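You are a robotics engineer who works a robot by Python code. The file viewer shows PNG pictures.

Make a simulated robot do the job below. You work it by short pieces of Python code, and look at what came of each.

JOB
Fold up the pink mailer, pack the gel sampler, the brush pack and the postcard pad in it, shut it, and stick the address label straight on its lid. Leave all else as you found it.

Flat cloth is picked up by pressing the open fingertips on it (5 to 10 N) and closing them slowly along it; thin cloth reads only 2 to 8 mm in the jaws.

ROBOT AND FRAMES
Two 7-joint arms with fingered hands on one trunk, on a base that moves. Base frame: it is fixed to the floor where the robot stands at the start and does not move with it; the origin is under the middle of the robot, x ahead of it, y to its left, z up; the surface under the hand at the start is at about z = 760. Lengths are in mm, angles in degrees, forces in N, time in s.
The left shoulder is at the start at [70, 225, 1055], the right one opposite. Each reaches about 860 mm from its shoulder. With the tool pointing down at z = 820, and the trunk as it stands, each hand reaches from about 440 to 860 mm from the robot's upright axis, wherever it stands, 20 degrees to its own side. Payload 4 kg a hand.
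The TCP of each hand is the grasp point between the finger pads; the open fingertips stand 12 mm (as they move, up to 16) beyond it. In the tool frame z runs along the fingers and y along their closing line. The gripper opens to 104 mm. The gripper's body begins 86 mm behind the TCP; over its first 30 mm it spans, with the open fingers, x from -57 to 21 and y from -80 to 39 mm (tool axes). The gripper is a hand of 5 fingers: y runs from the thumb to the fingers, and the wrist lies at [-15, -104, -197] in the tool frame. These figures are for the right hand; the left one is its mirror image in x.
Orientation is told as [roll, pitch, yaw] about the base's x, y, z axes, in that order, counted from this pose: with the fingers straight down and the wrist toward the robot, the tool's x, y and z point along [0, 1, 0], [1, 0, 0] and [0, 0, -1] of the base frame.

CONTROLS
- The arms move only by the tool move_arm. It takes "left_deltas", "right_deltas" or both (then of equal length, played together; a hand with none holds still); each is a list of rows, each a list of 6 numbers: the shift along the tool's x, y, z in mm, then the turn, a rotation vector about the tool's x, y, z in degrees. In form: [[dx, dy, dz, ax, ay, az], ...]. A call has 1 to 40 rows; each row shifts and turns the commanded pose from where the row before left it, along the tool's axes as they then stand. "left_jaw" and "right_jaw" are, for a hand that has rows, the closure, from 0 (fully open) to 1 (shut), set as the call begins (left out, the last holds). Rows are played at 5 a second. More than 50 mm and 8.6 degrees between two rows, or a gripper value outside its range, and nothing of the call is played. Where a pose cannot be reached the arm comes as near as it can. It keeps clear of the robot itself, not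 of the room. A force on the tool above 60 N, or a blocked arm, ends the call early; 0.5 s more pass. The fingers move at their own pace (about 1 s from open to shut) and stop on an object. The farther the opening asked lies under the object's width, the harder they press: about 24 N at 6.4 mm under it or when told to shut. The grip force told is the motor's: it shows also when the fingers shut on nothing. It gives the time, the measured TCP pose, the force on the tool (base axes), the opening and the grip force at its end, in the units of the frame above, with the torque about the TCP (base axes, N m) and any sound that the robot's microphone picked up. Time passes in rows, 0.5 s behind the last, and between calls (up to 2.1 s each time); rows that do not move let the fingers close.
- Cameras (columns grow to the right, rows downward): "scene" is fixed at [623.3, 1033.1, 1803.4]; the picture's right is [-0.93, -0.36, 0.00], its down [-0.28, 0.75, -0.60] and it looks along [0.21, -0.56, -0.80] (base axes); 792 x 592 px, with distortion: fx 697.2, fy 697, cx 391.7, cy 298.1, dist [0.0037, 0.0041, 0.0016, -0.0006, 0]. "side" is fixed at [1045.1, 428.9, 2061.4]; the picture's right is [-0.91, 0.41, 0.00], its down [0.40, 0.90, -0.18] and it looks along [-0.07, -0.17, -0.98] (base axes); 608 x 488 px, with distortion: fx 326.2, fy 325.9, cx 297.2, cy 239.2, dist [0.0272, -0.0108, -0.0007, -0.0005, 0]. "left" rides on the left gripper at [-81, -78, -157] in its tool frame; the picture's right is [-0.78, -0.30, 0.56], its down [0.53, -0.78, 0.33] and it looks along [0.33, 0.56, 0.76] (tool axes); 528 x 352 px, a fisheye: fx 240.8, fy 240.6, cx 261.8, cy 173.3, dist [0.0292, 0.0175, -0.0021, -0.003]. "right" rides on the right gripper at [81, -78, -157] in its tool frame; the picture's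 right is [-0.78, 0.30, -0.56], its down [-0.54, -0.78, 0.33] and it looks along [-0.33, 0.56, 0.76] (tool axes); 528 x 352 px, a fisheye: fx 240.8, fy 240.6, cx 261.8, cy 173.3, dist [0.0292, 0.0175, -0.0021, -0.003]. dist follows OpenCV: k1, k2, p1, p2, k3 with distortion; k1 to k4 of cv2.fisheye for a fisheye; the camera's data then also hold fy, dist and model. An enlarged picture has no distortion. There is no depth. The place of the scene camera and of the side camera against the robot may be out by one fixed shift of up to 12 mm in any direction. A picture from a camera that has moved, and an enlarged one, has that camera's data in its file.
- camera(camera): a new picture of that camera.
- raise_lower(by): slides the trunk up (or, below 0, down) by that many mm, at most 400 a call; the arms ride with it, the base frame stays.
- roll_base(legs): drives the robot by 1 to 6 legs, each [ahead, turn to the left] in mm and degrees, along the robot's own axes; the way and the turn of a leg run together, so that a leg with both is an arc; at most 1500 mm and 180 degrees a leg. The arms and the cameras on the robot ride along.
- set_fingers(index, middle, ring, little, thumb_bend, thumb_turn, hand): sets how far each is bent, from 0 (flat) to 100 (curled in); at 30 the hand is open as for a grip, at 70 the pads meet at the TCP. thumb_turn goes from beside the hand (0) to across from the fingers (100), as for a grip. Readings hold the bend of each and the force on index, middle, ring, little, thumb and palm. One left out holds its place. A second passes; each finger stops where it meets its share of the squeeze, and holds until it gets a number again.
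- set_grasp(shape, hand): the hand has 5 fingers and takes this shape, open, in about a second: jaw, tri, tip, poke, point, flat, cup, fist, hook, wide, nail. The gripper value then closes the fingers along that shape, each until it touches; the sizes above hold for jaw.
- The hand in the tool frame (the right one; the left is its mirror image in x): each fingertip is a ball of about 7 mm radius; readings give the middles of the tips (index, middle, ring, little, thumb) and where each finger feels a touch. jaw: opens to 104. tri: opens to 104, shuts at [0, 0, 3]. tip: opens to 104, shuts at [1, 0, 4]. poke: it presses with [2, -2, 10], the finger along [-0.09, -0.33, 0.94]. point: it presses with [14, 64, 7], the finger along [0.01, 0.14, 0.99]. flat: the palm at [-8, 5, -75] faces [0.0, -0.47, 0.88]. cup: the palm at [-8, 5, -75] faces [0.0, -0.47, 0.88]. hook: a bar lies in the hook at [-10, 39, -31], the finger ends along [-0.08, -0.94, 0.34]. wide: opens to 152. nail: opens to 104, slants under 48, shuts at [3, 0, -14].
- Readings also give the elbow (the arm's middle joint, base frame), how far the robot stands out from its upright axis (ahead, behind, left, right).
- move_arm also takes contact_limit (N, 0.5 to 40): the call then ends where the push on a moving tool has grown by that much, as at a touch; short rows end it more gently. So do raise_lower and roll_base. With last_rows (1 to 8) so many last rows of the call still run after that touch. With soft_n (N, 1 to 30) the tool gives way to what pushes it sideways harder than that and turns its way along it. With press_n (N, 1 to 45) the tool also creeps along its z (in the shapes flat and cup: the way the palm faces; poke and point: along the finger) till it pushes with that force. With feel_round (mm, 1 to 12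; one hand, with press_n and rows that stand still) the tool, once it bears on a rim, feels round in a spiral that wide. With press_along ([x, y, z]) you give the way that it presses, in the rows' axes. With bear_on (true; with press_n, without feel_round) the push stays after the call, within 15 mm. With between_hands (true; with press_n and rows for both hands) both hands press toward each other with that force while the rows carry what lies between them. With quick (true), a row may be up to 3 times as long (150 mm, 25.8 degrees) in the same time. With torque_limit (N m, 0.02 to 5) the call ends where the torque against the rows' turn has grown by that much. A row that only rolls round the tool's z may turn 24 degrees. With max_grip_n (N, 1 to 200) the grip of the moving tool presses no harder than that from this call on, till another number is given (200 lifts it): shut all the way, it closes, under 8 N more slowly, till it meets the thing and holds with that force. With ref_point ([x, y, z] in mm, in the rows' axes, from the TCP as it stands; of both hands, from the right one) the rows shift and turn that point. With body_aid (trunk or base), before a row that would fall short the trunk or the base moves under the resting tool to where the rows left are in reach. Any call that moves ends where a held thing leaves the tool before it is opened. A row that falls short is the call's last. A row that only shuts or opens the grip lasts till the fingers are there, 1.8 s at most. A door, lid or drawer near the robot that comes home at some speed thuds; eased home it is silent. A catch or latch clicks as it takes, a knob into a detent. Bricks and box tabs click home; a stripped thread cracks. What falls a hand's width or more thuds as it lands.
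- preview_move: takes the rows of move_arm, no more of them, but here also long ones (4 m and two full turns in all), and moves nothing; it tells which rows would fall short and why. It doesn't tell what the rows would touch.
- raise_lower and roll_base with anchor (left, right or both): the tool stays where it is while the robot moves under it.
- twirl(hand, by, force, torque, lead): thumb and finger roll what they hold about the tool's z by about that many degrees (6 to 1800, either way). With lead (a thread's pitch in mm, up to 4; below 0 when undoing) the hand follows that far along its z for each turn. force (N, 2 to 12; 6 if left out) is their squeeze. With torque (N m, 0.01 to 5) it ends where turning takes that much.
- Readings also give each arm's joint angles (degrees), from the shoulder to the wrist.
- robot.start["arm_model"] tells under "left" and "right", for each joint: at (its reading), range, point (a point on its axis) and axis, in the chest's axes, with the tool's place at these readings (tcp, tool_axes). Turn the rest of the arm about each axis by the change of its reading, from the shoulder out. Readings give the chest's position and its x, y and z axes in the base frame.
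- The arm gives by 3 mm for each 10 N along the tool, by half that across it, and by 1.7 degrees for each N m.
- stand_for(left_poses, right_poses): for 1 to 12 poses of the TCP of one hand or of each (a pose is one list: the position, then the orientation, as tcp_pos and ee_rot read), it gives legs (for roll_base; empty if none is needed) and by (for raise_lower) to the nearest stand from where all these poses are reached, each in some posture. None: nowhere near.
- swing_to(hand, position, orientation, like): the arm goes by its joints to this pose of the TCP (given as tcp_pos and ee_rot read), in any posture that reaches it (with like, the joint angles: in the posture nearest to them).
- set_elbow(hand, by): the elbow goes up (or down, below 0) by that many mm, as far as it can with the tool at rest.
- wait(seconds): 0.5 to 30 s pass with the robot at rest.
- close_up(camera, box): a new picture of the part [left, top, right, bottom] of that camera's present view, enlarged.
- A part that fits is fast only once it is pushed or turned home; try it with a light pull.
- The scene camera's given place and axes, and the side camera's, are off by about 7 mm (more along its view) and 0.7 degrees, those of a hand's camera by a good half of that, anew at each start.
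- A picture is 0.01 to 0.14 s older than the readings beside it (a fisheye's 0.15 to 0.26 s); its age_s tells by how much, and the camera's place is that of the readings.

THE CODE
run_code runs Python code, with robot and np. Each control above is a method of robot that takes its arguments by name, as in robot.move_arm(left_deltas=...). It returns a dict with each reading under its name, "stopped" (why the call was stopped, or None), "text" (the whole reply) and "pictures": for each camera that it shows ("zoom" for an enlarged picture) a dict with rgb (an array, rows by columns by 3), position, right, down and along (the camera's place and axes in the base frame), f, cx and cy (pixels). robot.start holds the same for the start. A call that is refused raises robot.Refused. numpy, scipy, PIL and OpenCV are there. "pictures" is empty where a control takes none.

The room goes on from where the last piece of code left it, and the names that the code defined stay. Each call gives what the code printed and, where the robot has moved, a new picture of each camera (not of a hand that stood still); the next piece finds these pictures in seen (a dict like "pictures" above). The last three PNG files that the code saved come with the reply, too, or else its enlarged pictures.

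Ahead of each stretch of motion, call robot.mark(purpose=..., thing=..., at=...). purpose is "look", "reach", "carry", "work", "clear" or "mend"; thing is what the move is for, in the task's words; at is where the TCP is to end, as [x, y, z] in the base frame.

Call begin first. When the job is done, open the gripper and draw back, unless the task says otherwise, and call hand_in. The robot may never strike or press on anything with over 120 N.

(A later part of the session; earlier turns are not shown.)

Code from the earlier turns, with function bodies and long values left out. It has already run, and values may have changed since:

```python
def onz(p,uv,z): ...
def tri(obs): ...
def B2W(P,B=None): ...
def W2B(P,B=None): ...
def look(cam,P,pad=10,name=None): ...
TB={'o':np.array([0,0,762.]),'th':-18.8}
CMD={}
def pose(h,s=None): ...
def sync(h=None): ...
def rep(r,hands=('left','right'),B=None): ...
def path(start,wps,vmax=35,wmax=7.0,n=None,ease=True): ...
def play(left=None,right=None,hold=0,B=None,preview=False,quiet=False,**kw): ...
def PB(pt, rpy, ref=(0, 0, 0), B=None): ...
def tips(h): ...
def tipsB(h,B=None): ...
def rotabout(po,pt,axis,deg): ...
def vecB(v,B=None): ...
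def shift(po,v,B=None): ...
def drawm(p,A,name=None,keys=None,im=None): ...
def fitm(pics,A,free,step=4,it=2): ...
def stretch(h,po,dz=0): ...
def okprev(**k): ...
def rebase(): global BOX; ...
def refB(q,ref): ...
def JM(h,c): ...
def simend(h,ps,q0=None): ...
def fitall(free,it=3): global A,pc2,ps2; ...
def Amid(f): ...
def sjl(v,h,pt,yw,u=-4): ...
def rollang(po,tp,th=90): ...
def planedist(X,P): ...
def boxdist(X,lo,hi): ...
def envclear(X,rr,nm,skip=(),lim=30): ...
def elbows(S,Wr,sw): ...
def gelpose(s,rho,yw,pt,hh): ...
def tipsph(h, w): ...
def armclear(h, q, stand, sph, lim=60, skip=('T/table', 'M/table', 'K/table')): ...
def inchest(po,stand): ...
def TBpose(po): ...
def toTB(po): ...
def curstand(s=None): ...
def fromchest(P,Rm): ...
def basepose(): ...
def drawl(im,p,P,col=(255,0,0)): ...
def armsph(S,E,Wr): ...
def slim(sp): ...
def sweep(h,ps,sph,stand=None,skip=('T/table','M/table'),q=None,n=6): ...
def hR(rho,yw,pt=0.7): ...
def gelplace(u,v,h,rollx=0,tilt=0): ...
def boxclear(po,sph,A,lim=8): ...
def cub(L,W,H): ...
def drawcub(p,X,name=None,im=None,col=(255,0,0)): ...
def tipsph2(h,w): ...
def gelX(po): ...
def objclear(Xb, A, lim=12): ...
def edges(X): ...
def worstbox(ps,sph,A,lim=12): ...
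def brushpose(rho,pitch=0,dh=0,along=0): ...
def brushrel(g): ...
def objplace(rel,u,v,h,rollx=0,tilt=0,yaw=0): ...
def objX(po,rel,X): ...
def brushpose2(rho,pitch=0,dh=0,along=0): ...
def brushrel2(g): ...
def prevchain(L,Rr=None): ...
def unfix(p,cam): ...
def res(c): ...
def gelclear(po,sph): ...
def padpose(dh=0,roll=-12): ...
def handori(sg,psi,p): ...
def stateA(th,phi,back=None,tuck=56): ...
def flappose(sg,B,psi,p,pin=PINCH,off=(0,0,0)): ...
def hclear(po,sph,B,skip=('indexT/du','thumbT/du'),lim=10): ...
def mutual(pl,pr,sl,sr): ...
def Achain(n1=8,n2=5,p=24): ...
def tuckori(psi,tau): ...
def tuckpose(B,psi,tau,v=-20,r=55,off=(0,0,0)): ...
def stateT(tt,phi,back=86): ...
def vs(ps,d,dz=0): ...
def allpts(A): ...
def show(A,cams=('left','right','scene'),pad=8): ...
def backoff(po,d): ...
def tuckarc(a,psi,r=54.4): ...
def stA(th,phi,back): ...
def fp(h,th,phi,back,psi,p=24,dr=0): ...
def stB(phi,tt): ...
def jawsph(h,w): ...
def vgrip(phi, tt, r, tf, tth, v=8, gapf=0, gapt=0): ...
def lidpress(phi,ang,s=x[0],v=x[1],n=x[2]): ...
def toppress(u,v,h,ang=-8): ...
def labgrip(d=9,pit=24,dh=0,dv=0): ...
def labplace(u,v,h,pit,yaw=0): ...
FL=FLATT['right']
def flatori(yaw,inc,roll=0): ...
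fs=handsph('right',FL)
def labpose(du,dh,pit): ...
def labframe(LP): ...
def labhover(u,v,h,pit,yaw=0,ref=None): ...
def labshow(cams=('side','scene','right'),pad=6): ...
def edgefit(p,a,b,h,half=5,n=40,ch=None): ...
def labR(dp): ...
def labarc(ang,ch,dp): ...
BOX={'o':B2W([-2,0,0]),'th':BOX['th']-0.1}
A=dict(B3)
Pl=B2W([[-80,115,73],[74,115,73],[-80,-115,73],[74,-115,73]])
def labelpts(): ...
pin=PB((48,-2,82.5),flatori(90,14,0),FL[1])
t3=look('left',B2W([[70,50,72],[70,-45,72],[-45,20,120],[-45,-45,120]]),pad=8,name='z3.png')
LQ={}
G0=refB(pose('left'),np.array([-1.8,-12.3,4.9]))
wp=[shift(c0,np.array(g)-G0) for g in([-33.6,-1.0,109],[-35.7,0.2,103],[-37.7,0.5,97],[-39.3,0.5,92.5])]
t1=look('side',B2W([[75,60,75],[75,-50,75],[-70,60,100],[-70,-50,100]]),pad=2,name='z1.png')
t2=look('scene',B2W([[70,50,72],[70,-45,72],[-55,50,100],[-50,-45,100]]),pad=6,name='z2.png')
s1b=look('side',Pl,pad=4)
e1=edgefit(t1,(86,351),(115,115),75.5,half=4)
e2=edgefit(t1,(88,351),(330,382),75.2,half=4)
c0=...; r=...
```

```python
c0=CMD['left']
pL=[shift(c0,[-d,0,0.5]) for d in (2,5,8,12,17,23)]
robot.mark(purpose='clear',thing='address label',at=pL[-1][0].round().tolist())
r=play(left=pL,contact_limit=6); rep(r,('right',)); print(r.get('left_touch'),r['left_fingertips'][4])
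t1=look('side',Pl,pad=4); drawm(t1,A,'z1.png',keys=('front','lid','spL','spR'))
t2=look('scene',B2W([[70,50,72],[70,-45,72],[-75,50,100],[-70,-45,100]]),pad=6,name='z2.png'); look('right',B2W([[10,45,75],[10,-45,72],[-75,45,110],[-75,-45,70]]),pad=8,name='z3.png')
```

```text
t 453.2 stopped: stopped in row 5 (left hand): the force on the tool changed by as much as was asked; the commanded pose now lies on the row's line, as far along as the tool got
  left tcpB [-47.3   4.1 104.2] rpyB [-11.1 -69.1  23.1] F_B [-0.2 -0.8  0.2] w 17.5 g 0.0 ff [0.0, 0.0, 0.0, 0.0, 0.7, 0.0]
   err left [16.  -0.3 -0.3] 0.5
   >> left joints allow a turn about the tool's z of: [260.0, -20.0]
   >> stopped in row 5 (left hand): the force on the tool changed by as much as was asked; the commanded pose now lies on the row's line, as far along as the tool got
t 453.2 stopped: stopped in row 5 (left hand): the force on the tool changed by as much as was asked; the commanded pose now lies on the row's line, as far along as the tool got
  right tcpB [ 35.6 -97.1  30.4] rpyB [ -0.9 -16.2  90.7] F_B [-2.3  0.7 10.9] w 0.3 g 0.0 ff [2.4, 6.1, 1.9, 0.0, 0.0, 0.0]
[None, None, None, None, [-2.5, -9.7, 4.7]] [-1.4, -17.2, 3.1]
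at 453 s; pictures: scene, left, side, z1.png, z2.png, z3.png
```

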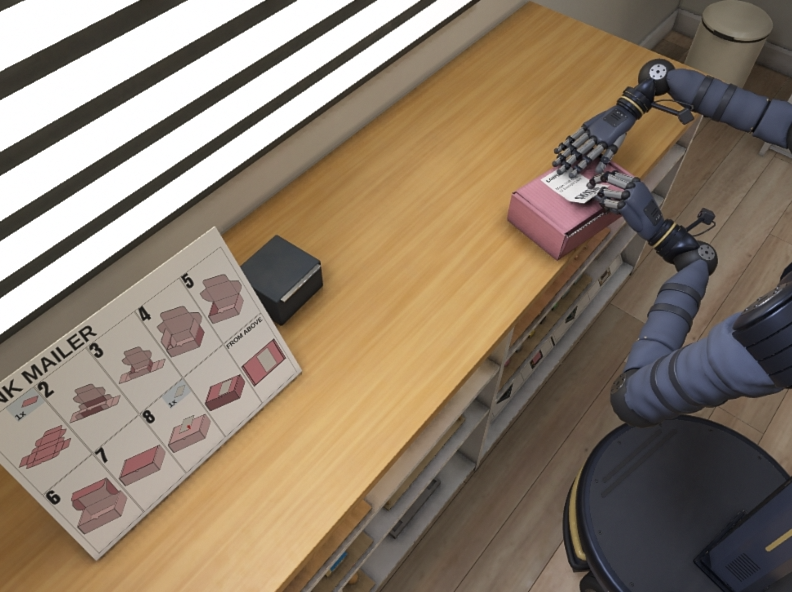

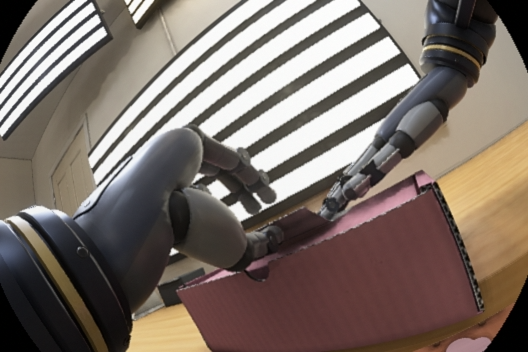

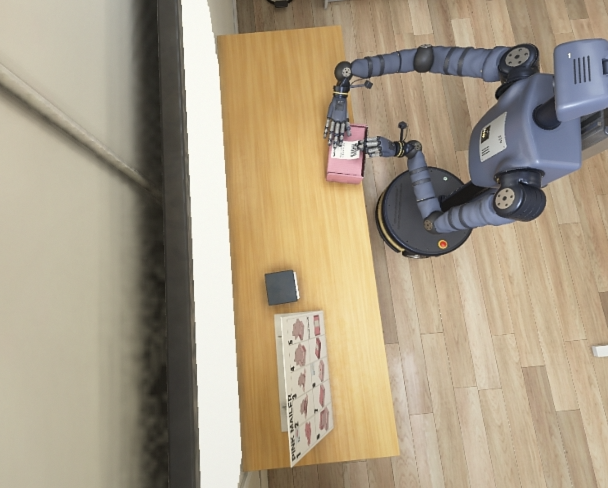

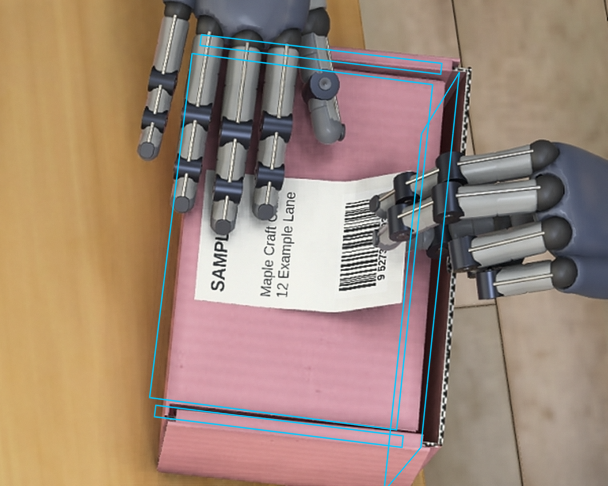

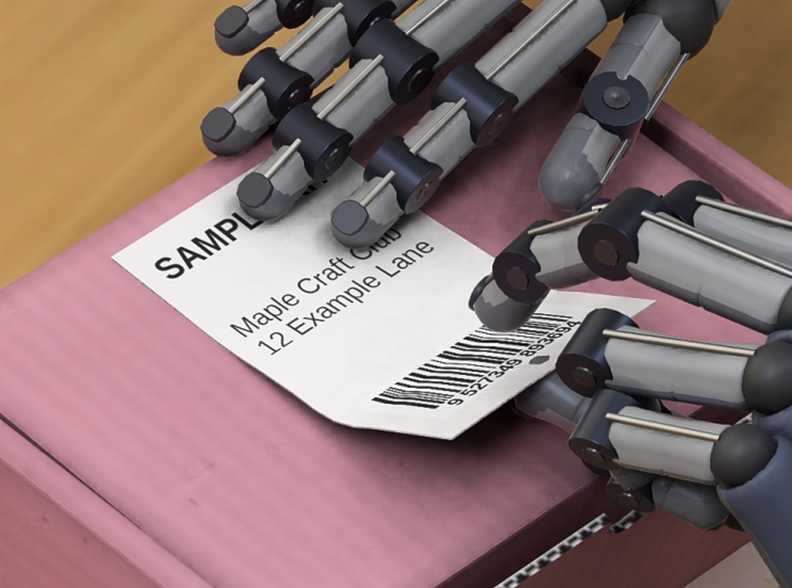

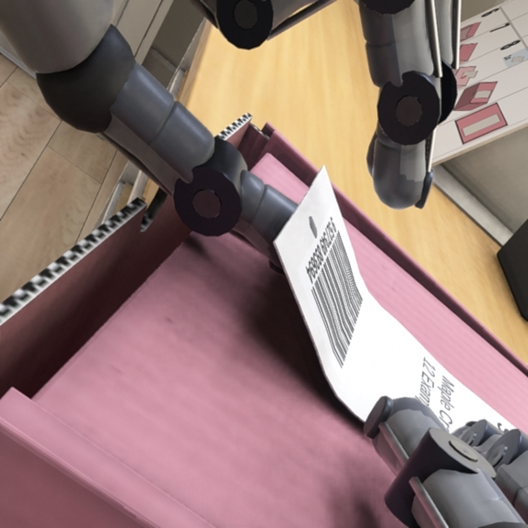

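```python
BOX={'o':B2W([-7,2,0]),'th':BOX['th']+1.3}
sync('right'); c0=CMD['right']; dn=list(np.round(c0[1].T@np.array([0,0,-1.]),3))
robot.mark(purpose='mend',thing='address label',at=shift(CMD['left'],[-20,0,0])[0].round().tolist())
r=play(right=[c0]*5,press_n=18,bear_on=True,press_along=dn); print(tipsB('right'))
sync('left'); c0=CMD['left']; tc=c0[0]+c0[1]@tips('left')[4]; axv=vecB([0,1,0])
pL=[shift(rotabout(c0,tc,axv,a),[-d,0,0.3]) for a,d in((4,0.6),(9,1.5),(14,3),(19,5),(23,8),(26,12),(28,17))]
print([mutual(p,pose('right'),jawsph('left',17),fs)[0] for p in pL],refB(pL[-1],tips('left')[0])); okprev(left=pL)
if not r['stopped']:
    r=play(left=pL,contact_limit=10); rep(r,('right',)); print(r.get('left_touch'),r['left_fingertips'][4])
t1=look('side',Pl,pad=8); drawm(t1,A,'z1.png',keys=('front','lid','spL','spR'))
t2=look('scene',B2W([[70,50,72],[70,-45,72],[-75,50,100],[-70,-45,100]]),pad=6,name='z2.png'); _=look('right',B2W([[10,45,75],[10,-45,72],[-75,45,110],[-75,-45,70]]),pad=8,name='z3.png')
```

```text
t 454.7 stopped: None
  right tcpB [ 39.3 -99.7  25.6] rpyB [ -1.2 -17.3  89.6] F_B [-2.1 -1.4 14.9] w 0.3 g 0.0 ff [4.2, 10.7, 1.5, 0.0, 0.0, 0.1]
   left_mean force [-0.5, -0.47, -0.02]
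   right_mean force [-2.69, 0.07, 13.93]
   err right [-1.   0.3 -4.8] 1.1
   >> right joints allow a turn about the tool's z of: [240.0, -50.0]
[[ 27.7 -14.   78.7]
 [ 50.4  -2.1  78.9]
 [ 72.1 -13.8  78.7]
 [ 92.5 -39.9  80.8]
 [ -2.1 -58.5  86.7]]
[60, 59, 58, 57, 57, 59, 61] [-36.7  -2.6 108.2]
t 457.4 stopped: None
  left tcpB [-49.1   2.3 102.8] rpyB [  2.3 -41.5  10.4] F_B [ 0.5 -0.6 -0.4] w 15.5 g 0.1 ff [0.0, 0.0, 0.1, 0.0, 0.0, 0.0]
   err left [ 3.2 -1.3  1.3] 0.5
   >> left joints allow a turn about the tool's z of: [300.0, -10.0]
t 457.4 stopped: None
  right tcpB [ 41.4 -98.5  26.5] rpyB [ -1.3 -17.8  89.5] F_B [-2.4  0.2 17.5] w 96.2 g 0.0 ff [3.9, 14.0, 0.1, 0.0, 0.0, 0.1]
None [0.1, -14.5, 2.7]
at 457 s; pictures: scene, right, left, side, z1.png, z2.png, z3.png
```

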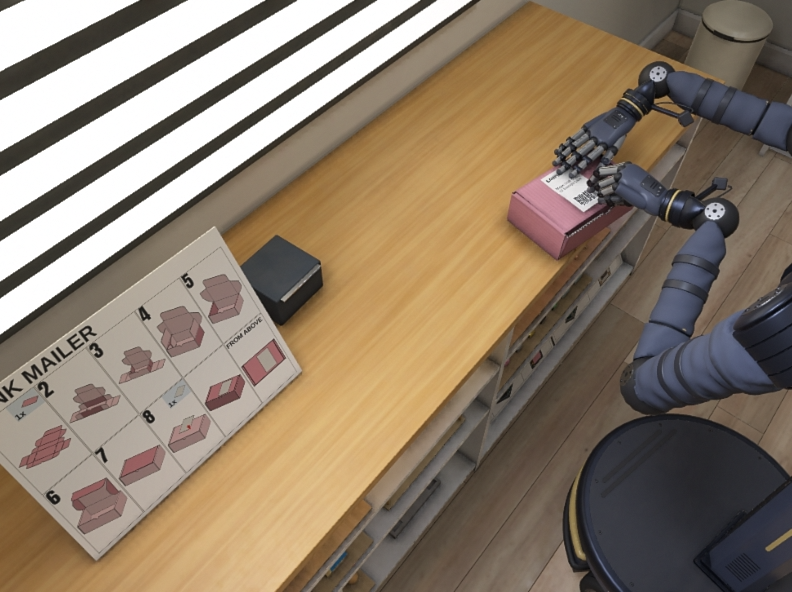

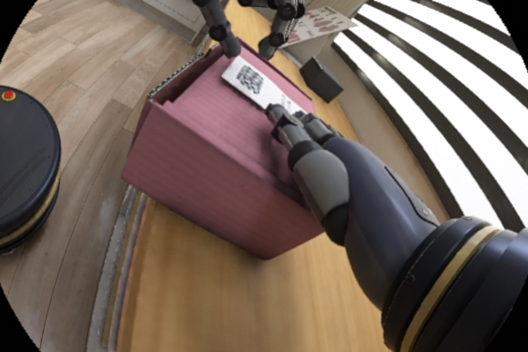

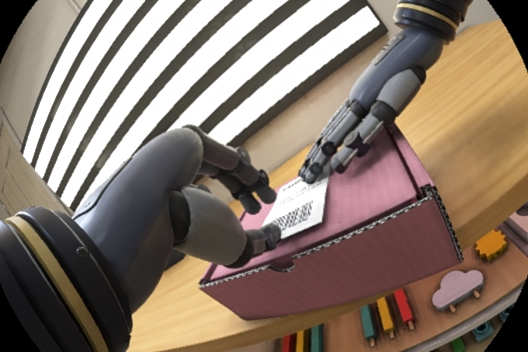

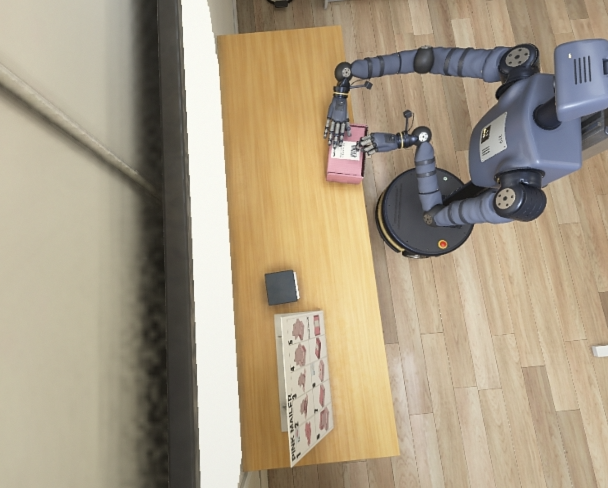

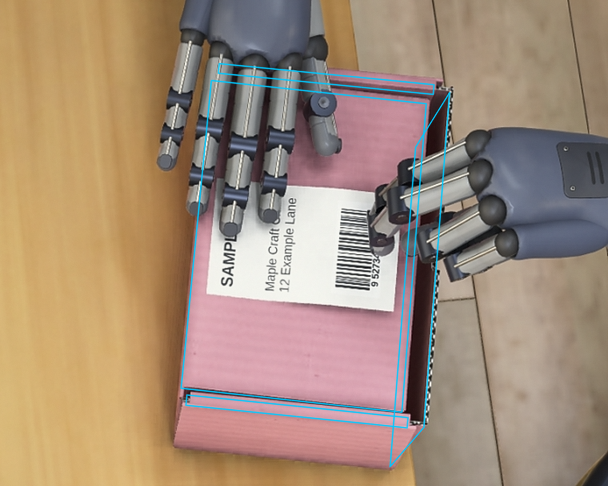

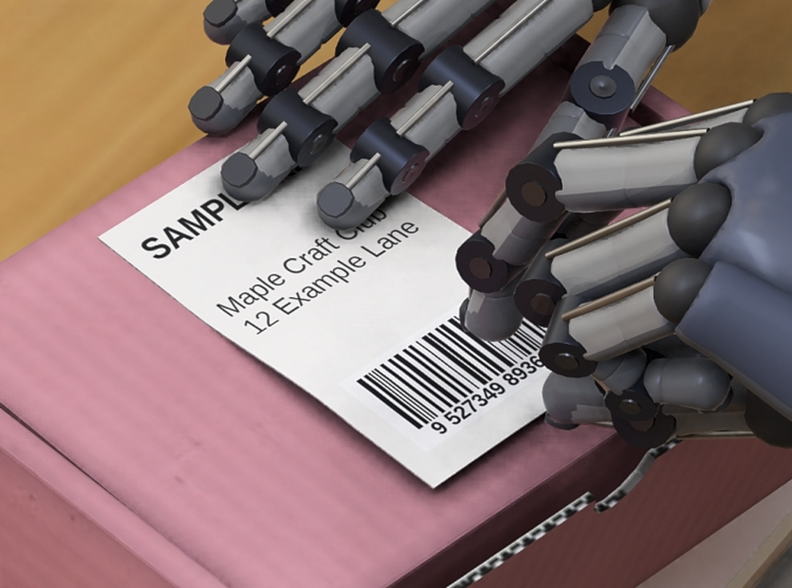

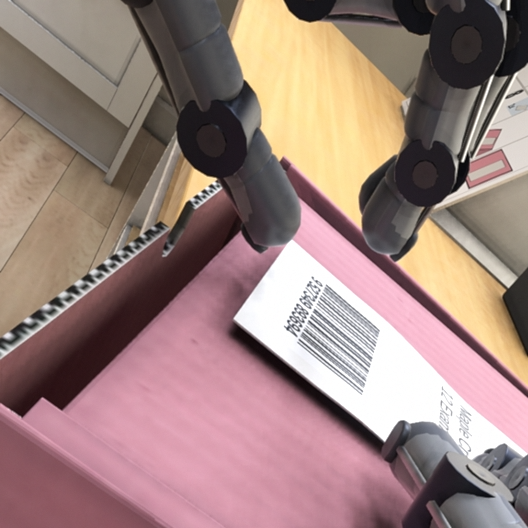

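```python
sync()
cR=CMD['right']; pR=[shift(cR,[0,0,d]) for d in (3,7,11,16,22,29,36)]
Lp=PB((-108,-30,38),(0,-48,4))
pL=path(CMD['left'],[shift(CMD['left'],[-30,-5,6]),PB((-108,-22,78),(1,-46,6)),Lp],vmax=22); print(len(pL),worstbox(pL,jawsph('left',15),A,lim=15),min(mutual(p,pR[-1],jawsph('left',15),fs)[0] for p in pL),simend('left',pL)); okprev(left=pL,right=pR)
robot.mark(purpose='mend',thing='pink mailer',at=Lp[0].round().tolist())
r=play(left=pL,right=pR); sync()
B0=dict(A); pics=[look(c,allpts(B0),pad=14) for c in('scene','side','right')]
B3=fitm(pics,B0,['du','dv','yaw'],it=2); A=dict(B3); rebase()
t2=look('scene',B2W([[75,115,72],[75,-115,72],[-80,115,0],[-80,-115,72]]),pad=6); drawm(t2,A,'z2.png',keys=('front','lid','spL','spR')); t4=look('right',B2W([[70,105,75],[70,-115,72],[-80,115,75],[-80,-115,60]]),pad=4);drawm(t4,A,'z3.png',keys=('front','lid','spL','spR'))
```

```text
8 [('indexD/front', 10), ('indexM/front', 10), ('middleD/front', 11), ('middleM/front', 11), ('indexT/front', 13), ('thumbT/lid', 14)] 55 (True, 22, [12, 5, -72, 104, -69, -80, 76])
t 460.2 stopped: None
  left tcpB [-110.6  -30.2   34.9] rpyB [ -0.  -48.    3.9] F_B [-0.1 -0.9  0.3] w 15.5 g 0.1 ff [0.0, 0.1, 0.1, 0.0, 0.1, 0.0]
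  right tcpB [  41.5 -100.1   51. ] rpyB [ -0.1 -14.1  88.6] F_B [-0.9  0.  -0.2] w 0.0 g 0.1 ff [0.1, 0.1, 0.1, 0.1, 0.0, 0.0]
   err left [-2.6 -0.2 -3.1] 0.1
   err right [  0.2  -1.6 -11.5] 3.9
   >> left joints allow a turn about the tool's z of: [240.0, -30.0]
   >> right joints allow a turn about the tool's z of: [250.0, -60.0]
{'pitch': 0.0, 'dh': 0.0, 'du': 0.9, 'front': 84.0, 'dv': -2.1, 'yaw': -0.1, 'back': 89.0, 'lid': 92.0, 'outL': 90.0, 'outR': 90.0, 'duR': 90.0, 'feR': 89.0, 'beR': 89.0, 'spR': 90.0, 'inR': 88.0, 'beL': 90.0, 'feL': 90.0, 'roll': 0.0, 'spL': 90.0, 'inL': 89.0, 'tuck': 82.0, 'duL': 90.0}
BOX TB [600.9 168.3   0. ] -11.81
at 460 s; pictures: scene, right, left, side, z2.png, z3.png
```

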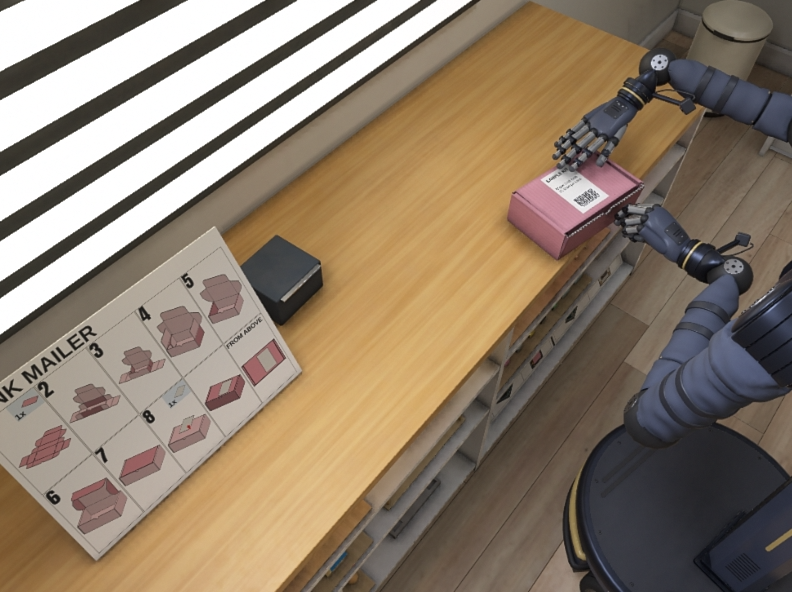

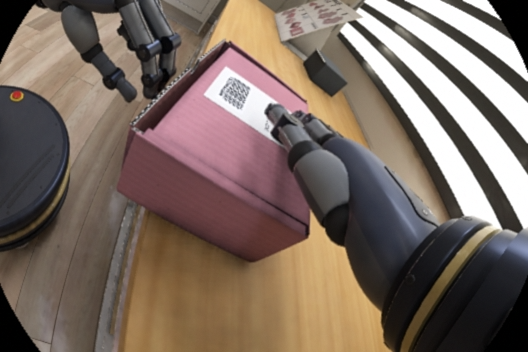

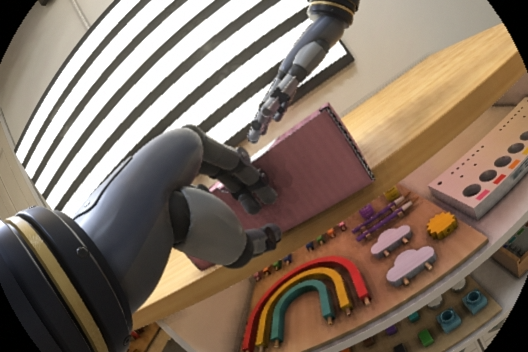

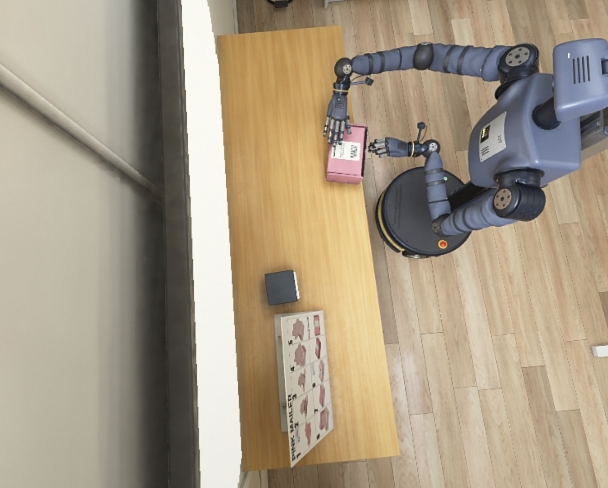

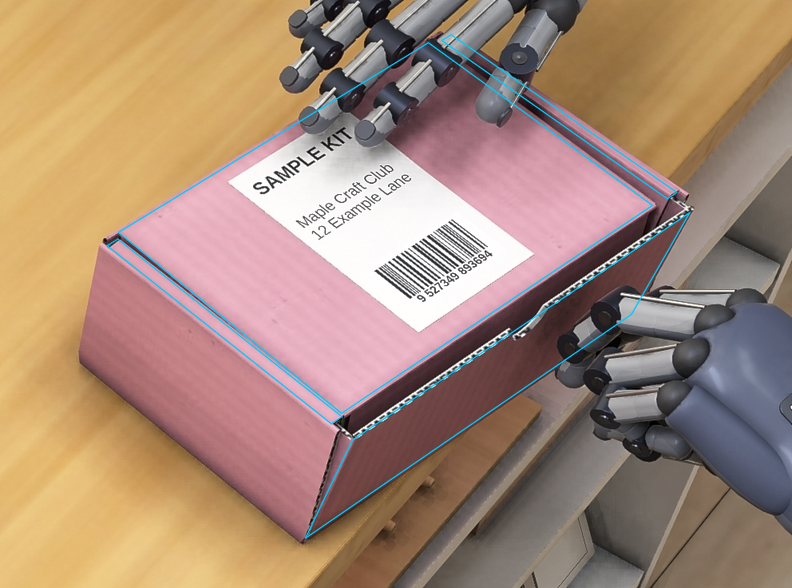

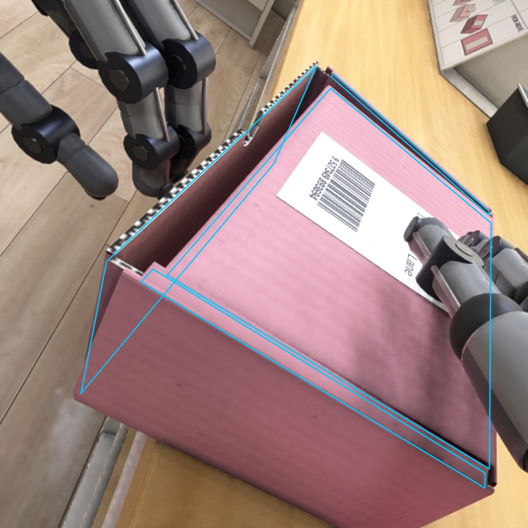

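```python
cL=CMD['left']; dv=np.array([np.cos(np.radians(5)),np.sin(np.radians(5)),0])
pL=path(cL,[shift(cL,dv*78+[0,0,2])],n=9); pR=path(CMD['right'],[shift(CMD['right'],[58,20,0])],n=9)
print(round(stretch('right',pR[-1]))); okprev(left=pL,right=pR)
robot.mark(purpose='mend',thing='pink mailer',at=pL[-1][0].round().tolist())
r=play(left=pL,right=pR)
B0=dict(A); B0.update(du=64,dv=5,yaw=5); pics=[look(c,allpts(B0),pad=14) for c in('scene','side','right')]
B3=fitm(pics,B0,['du','dv','yaw'],it=3); A=dict(B3); rebase()
Pl=B2W([[-80,115,73],[74,115,73],[-80,-115,73],[74,-115,73]]); t1=look('side',Pl,pad=6); drawm(t1,A,'z1.png',keys=('front','lid','spL','spR'))
print(W2B(B2W([[-69,112,0],[-69,-112,0]]),TB),tipsB('right'))
```

```text
619
t 462.4 stopped: None
  left tcpB [-32.  -20.5  38.9] rpyB [ -0. -48.   4.] F_B [-0.6  0.4  1.1] w 15.5 g 0.2 ff [0.0, 0.5, 0.1, 0.0, 0.1, 0.0]
  right tcpB [100.1 -78.1  48.7] rpyB [ -0.1 -14.1  88.7] F_B [-0.1 -0.3 -0.2] w 0.0 g 0.1 ff [0.0, 0.1, 0.0, 0.0, 0.0, 0.0]
   err left [1.7 1.1 2. ] 0.0
   err right [ 1.3 -0.2 -2.3] 0.0
   >> left joints allow a turn about the tool's z of: [240.0, -20.0]
   >> right joints allow a turn about the tool's z of: [190.0, -10.0]
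{'pitch': 0.0, 'dh': 0.0, 'du': 67.1, 'front': 84.0, 'dv': 12.1, 'yaw': 5.8, 'back': 89.0, 'lid': 92.0, 'outL': 90.0, 'outR': 90.0, 'duR': 90.0, 'feR': 89.0, 'beR': 89.0, 'spR': 90.0, 'inR': 88.0, 'beL': 90.0, 'feL': 90.0, 'roll': 0.0, 'spL': 90.0, 'inL': 89.0, 'tuck': 82.0, 'duL': 90.0}
BOX TB [669.1 166.4   0. ] -6.05
[[612.3 285.    0. ]
 [588.7  62.3   0. ]] [[ 22.5  -4.9  95.8]
 [ 45.8   3.4  92.9]
 [ 67.5 -10.1  95.8]
 [ 84.5 -37.8  99.2]
 [-11.3 -44.4 108.1]]
at 462 s; pictures: scene, right, left, side, z1.png
```

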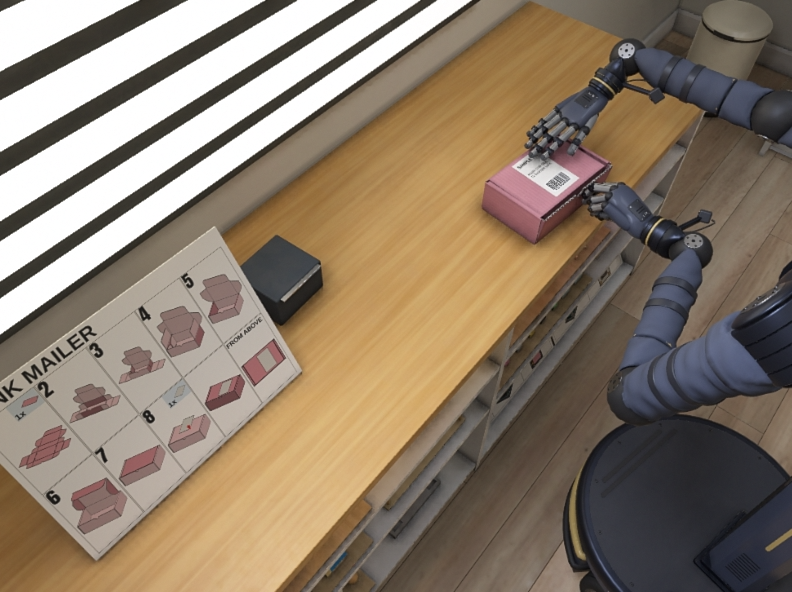

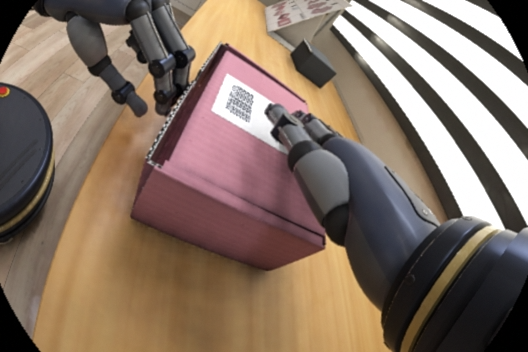

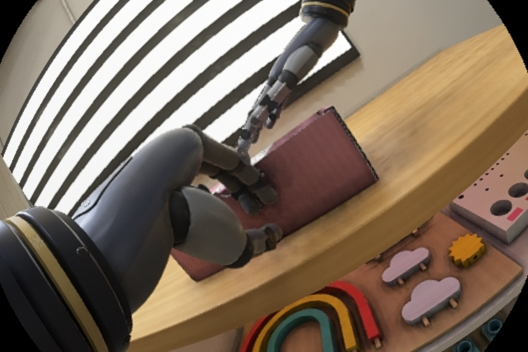

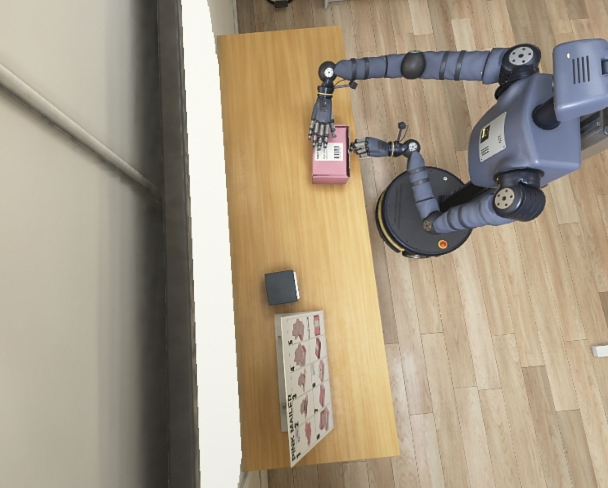

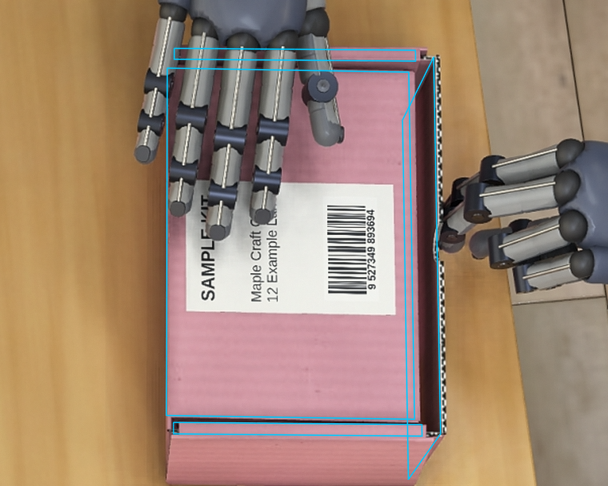

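```python
def lidh(u): return 74.3-(70-u)*0.03
def wipe(u,v,dh=0): return PB((u,v,lidh(u)+7.3+dh),flatori(75,14,-1),FL[1])
Lhold=PB((8,82,lidh(8)+10.5+6),(0,-3,-22))
print(W2B(Lhold[0]+tips('left')@Lhold[1].T).round().tolist())
cL=CMD['left']; pL=path(cL,[shift(cL,[-14,4,14]),PB((-105,25,112),(0,-35,-6)),shift(Lhold,[-15,0,28]),Lhold],vmax=28)
WP=[wipe(49,31),wipe(-30,31),wipe(-37,22),wipe(-37,-4),wipe(-30,-12),wipe(49,-12)]
pR=path(CMD['right'],[wipe(49,31,6)],n=6)
jl=jawsph('left',15); print(len(pL),worstbox(pL[2:-1],jl,A,lim=10),min(mutual(p,pR[-1],jl,fs)[0] for p in pL),[mutual(Lhold,p,jl,fs)[0] for p in WP],[round(stretch('right',p)) for p in WP],simend('left',pL))
okprev(left=pL+[pL[-1]]*6,right=pR+[pR[-1]]*(len(pL)-len(pR))+WP)
robot.mark(purpose='reach',thing='address label',at=WP[0][0].round().tolist())
r=play(left=pL,right=pR); print(tipsB('left'),tipsB('right'))
```

```text
[[19.0, 68.0, 85.0], [23.0, 84.0, 86.0], [9.0, 109.0, 143.0], [11.0, 120.0, 150.0], [-5.0, 87.0, 85.0]]
12 [] 26 [28, 47, 58, 82, 85, 67] [589, 514, 509, 513, 521, 595] (True, 25, [42, 11, -33, 93, 20, -84, 20])
t 465.4 stopped: None
  left tcpB [10.5 84.4 90.5] rpyB [  0.1  -3.  -21.5] F_B [ 0.8 -0.4 -0.3] w 15.5 g 0.0 ff [0.0, 0.0, 0.0, 0.0, 0.1, 0.0]
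  right tcpB [ 14.2 -61.4  42.2] rpyB [ -0.7 -14.2  75.5] F_B [0.  0.1 0.3] w 0.0 g 0.1 ff [0.1, 0.0, 0.0, 0.0, 0.0, 0.0]
   err left [2.5 2.4 1.6] 0.5
   err right [-0.2  0.6 -0.8] 0.5
   >> left joints allow a turn about the tool's z of: [110.0, -80.0]
   >> right joints allow a turn about the tool's z of: [190.0, -30.0]
[[ 21.4  70.4  87. ]
 [ 25.7  86.9  87.2]
 [ 11.2 111.2 144.8]
 [ 13.4 122.3 151.8]
 [ -2.8  89.8  87. ]] [[ 24.1  26.2  89.3]
 [ 48.4  31.4  86.7]
 [ 68.1  15.1  89.7]
 [ 82.9 -13.7  93.8]
 [-14.7  -8.4 101.3]]
at 465 s; pictures: scene, right, left, side
```

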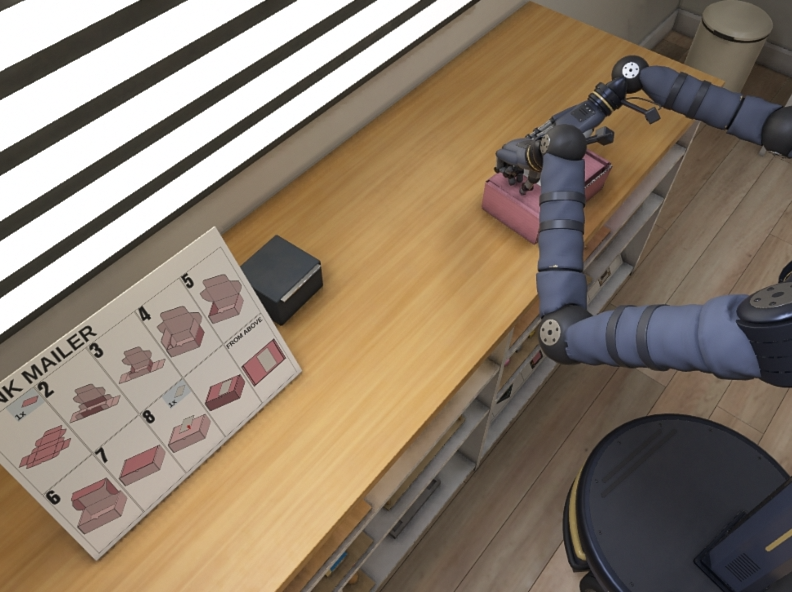

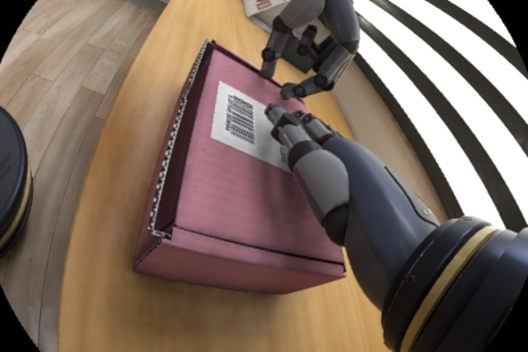

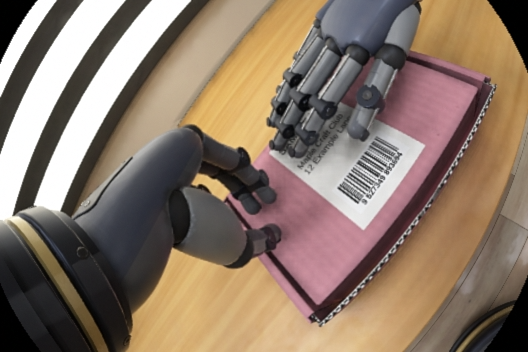

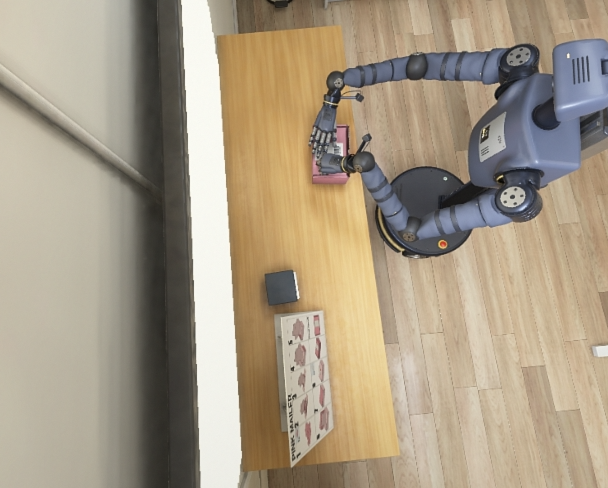

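```python
robot.mark(purpose='work',thing='address label',at=WP[-1][0].round().tolist())
c0=shift(CMD['left'],[-1.5,-2,-7])
r=play(left=path(CMD['left'],[c0],n=2,ease=False)+[c0]*3,press_n=10,bear_on=True); print(tipsB('left')[[0,1,4]])
if not r['stopped']:
    W=[shift(p,[0,0,-3]) for p in WP]; dn=list(np.round(W[0][1].T@np.array([0,0,-1.]),3))
    pR=path(CMD['right'],[W[0]],n=2,ease=False)+[W[0]]*2+path(W[0],W[1:],vmax=10); print(len(pR))
    r=play(right=pR,press_n=8,press_along=dn); rep(r,('left',)); print(tipsB('right'))
    t1=look('side',Pl,pad=6); drawm(t1,A,'z1.png',keys=('front','lid','spL','spR')); _=look('left',Pl,pad=4,name='z2.png')
```

```text
t 466.8 stopped: None
  left tcpB [ 8.1 82.2 86.5] rpyB [ -0.   -3.1 -21.7] F_B [-0.6  1.6 11.5] w 14.9 g 0.1 ff [0.0, 0.0, 0.1, 0.0, 11.2, 0.0]
   left_mean force [-0.51, 2.17, 12.82]
   right_mean force [0.12, -0.03, -0.01]
   err left [1.6 2.2 4.6] 0.3
   >> left joints allow a turn about the tool's z of: [110.0, -80.0]
[[19.  68.2 83. ]
 [23.4 84.6 83.2]
 [-3.9 88.7 82.8]]
27
t 472.7 stopped: None
  right tcpB [  13.9 -103.2   32.2] rpyB [ -1.6 -16.2  76.3] F_B [-4.1 -1.1  8.4] w 96.1 g 0.1 ff [0.2, 7.8, 0.5, 0.1, 0.1, 0.0]
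   err right [-0.5  1.9 -1.8] 2.4
   >> right joints allow a turn about the tool's z of: [200.0, -20.0]
t 472.7 stopped: None
  left tcpB [ 8.  81.4 85.5] rpyB [  0.2  -3.3 -21.7] F_B [3.5 1.9 9.4] w 14.8 g 0.2 ff [0.0, 0.1, 0.1, 0.1, 9.9, 0.1]
[[ 22.6 -17.4  81.4]
 [ 46.3 -12.6  80. ]
 [ 65.8 -26.7  82.4]
 [ 79.7 -57.2  85.4]
 [-16.8 -52.3  92.2]]
at 473 s; pictures: scene, right, left, side, z1.png, z2.png
```

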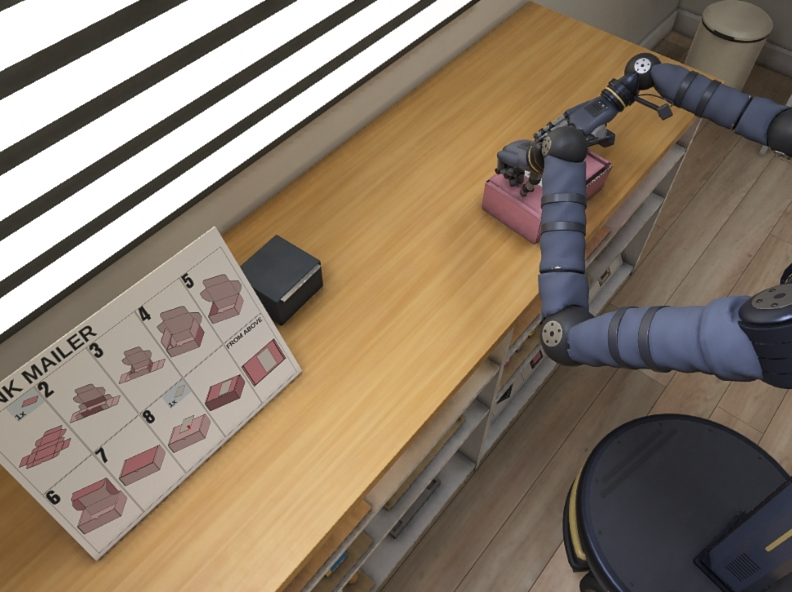

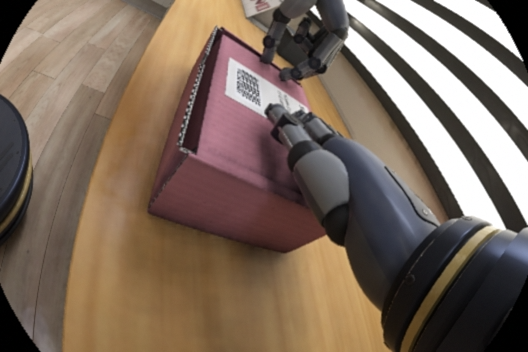

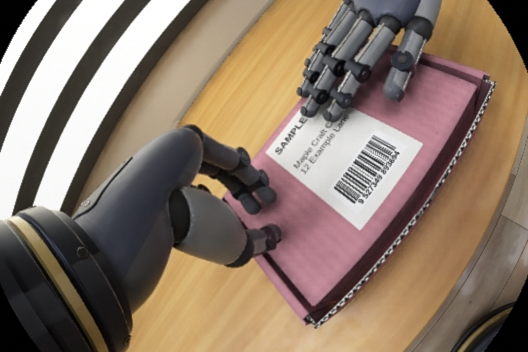

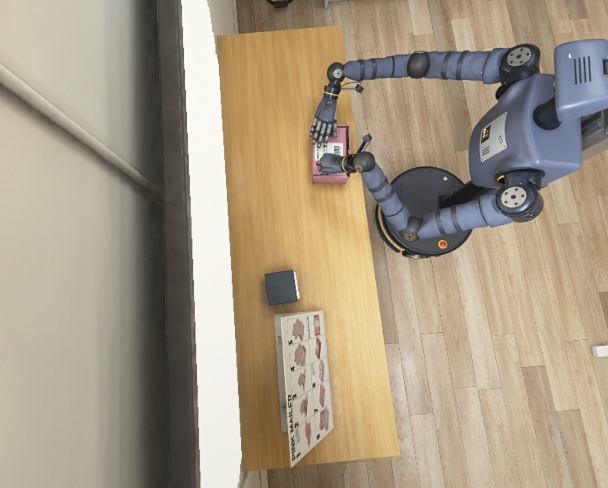

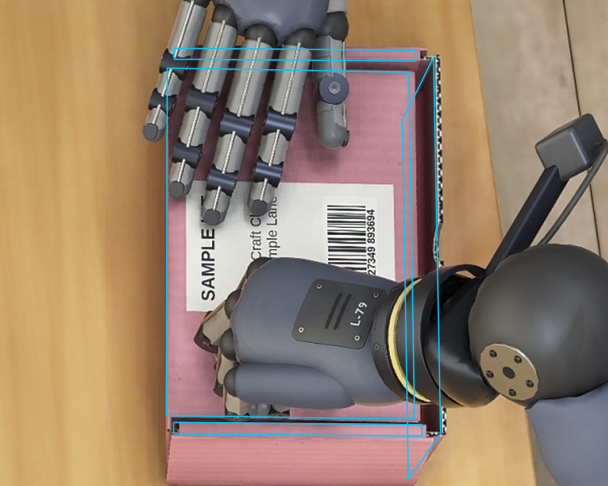

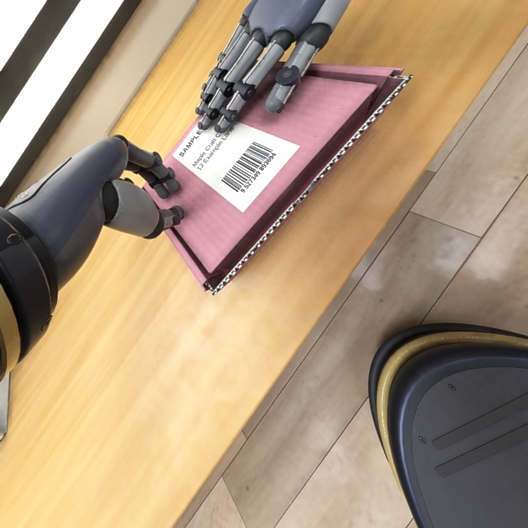

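```python
sync(); cL=CMD['left']; cR=CMD['right']
p1L=[cL,cL,shift(cL,[0,0,6]),shift(cL,[0,1,16]),shift(cL,[-2,5,35])]
p1R=[shift(cR,[-1,0,5]),shift(cR,[-2,0,13]),shift(cR,[-3,-2,26]),shift(cR,[-6,-10,44]),shift(cR,[-14,-26,60])]
robot.mark(purpose='clear',thing='pink mailer',at=PB((-130,250,190),(0,-20,-15))[0].round().tolist())
Lend=PB((-130,250,200),(0,-18,-15)); Rend=PB((-130,-250,170),(0,-18,35))
pL=p1L+path(p1L[-1],[shift(cL,[-25,35,80]),Lend],n=9,ease=False); pR=p1R+path(p1R[-1],[Rend],n=9,ease=False)
print(worstbox(pR[3:],fs,A,lim=15),min(mutual(a,b,jl,fs)[0] for a,b in zip(pL,pR)),simend('left',pL),simend('right',pR)); okprev(left=pL,right=pR)
r=play(left=pL[:5],right=pR[:5])
if not r['stopped']: r=play(left=pL[5:],right=pR[5:],left_jaw=0.0)
sync()
t1=look('side',Pl,pad=6,name='z1.png'); t2=look('scene',B2W([[75,115,72],[75,-115,72],[-80,115,0],[-80,-115,0],[75,115,0]]),pad=6,name='z2.png'); t4=look('right',B2W([[70,115,75],[70,-115,72],[-80,115,75],[-80,-115,0],[70,-115,0]]),pad=6,name='z3.png')
```

```text
[] 59 (True, 3, [22, 37, -9, 141, 31, -94, 29]) (True, 31, [30, 71, -27, 113, 89, -47, -14])
t 474.2 stopped: None
  left tcpB [  5.8  86.1 113.1] rpyB [  0.2  -3.  -21.7] F_B [ 0.9 -1.  -0.2] w 14.0 g 0.1 ff [0.0, 0.1, 0.0, 0.1, 0.0, 0.0]
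  right tcpB [   2.2 -127.9   84.5] rpyB [ -1.  -14.1  75.4] F_B [-0.2  0.7  0.4] w 96.1 g 0.0 ff [0.0, 0.1, 0.1, 0.0, 0.1, 0.0]
   err left [-0.2 -0.3 -7.4] 0.3
   err right [ 2.2  1.3 -7.7] 2.3
   >> left joints allow a turn about the tool's z of: [120.0, -70.0]
   >> right joints allow a turn about the tool's z of: [210.0, -40.0]
t 476.5 stopped: None
  left tcpB [-129.1  248.2  196.7] rpyB [  0.  -17.8 -14.8] F_B [-0.5  0.4  0.3] w 102.7 g 0.0 ff [0.0, 0.1, 0.1, 0.1, 0.0, 0.0]
  right tcpB [-126.4 -243.5  170.2] rpyB [ -1.  -16.2  34.8] F_B [-0.8 -0.   0.4] w 96.1 g 0.0 ff [0.0, 0.0, 0.0, 0.0, 0.1, 0.1]
   err left [ 0.9 -1.8 -3.3] 0.3
   err right [3.6 6.5 0.2] 2.1
   >> left joints allow a turn about the tool's z of: [240.0, -30.0]
   >> right joints allow a turn about the tool's z of: [160.0, -170.0]
at 476 s; pictures: scene, right, left, side, z1.png, z2.png, z3.png
```

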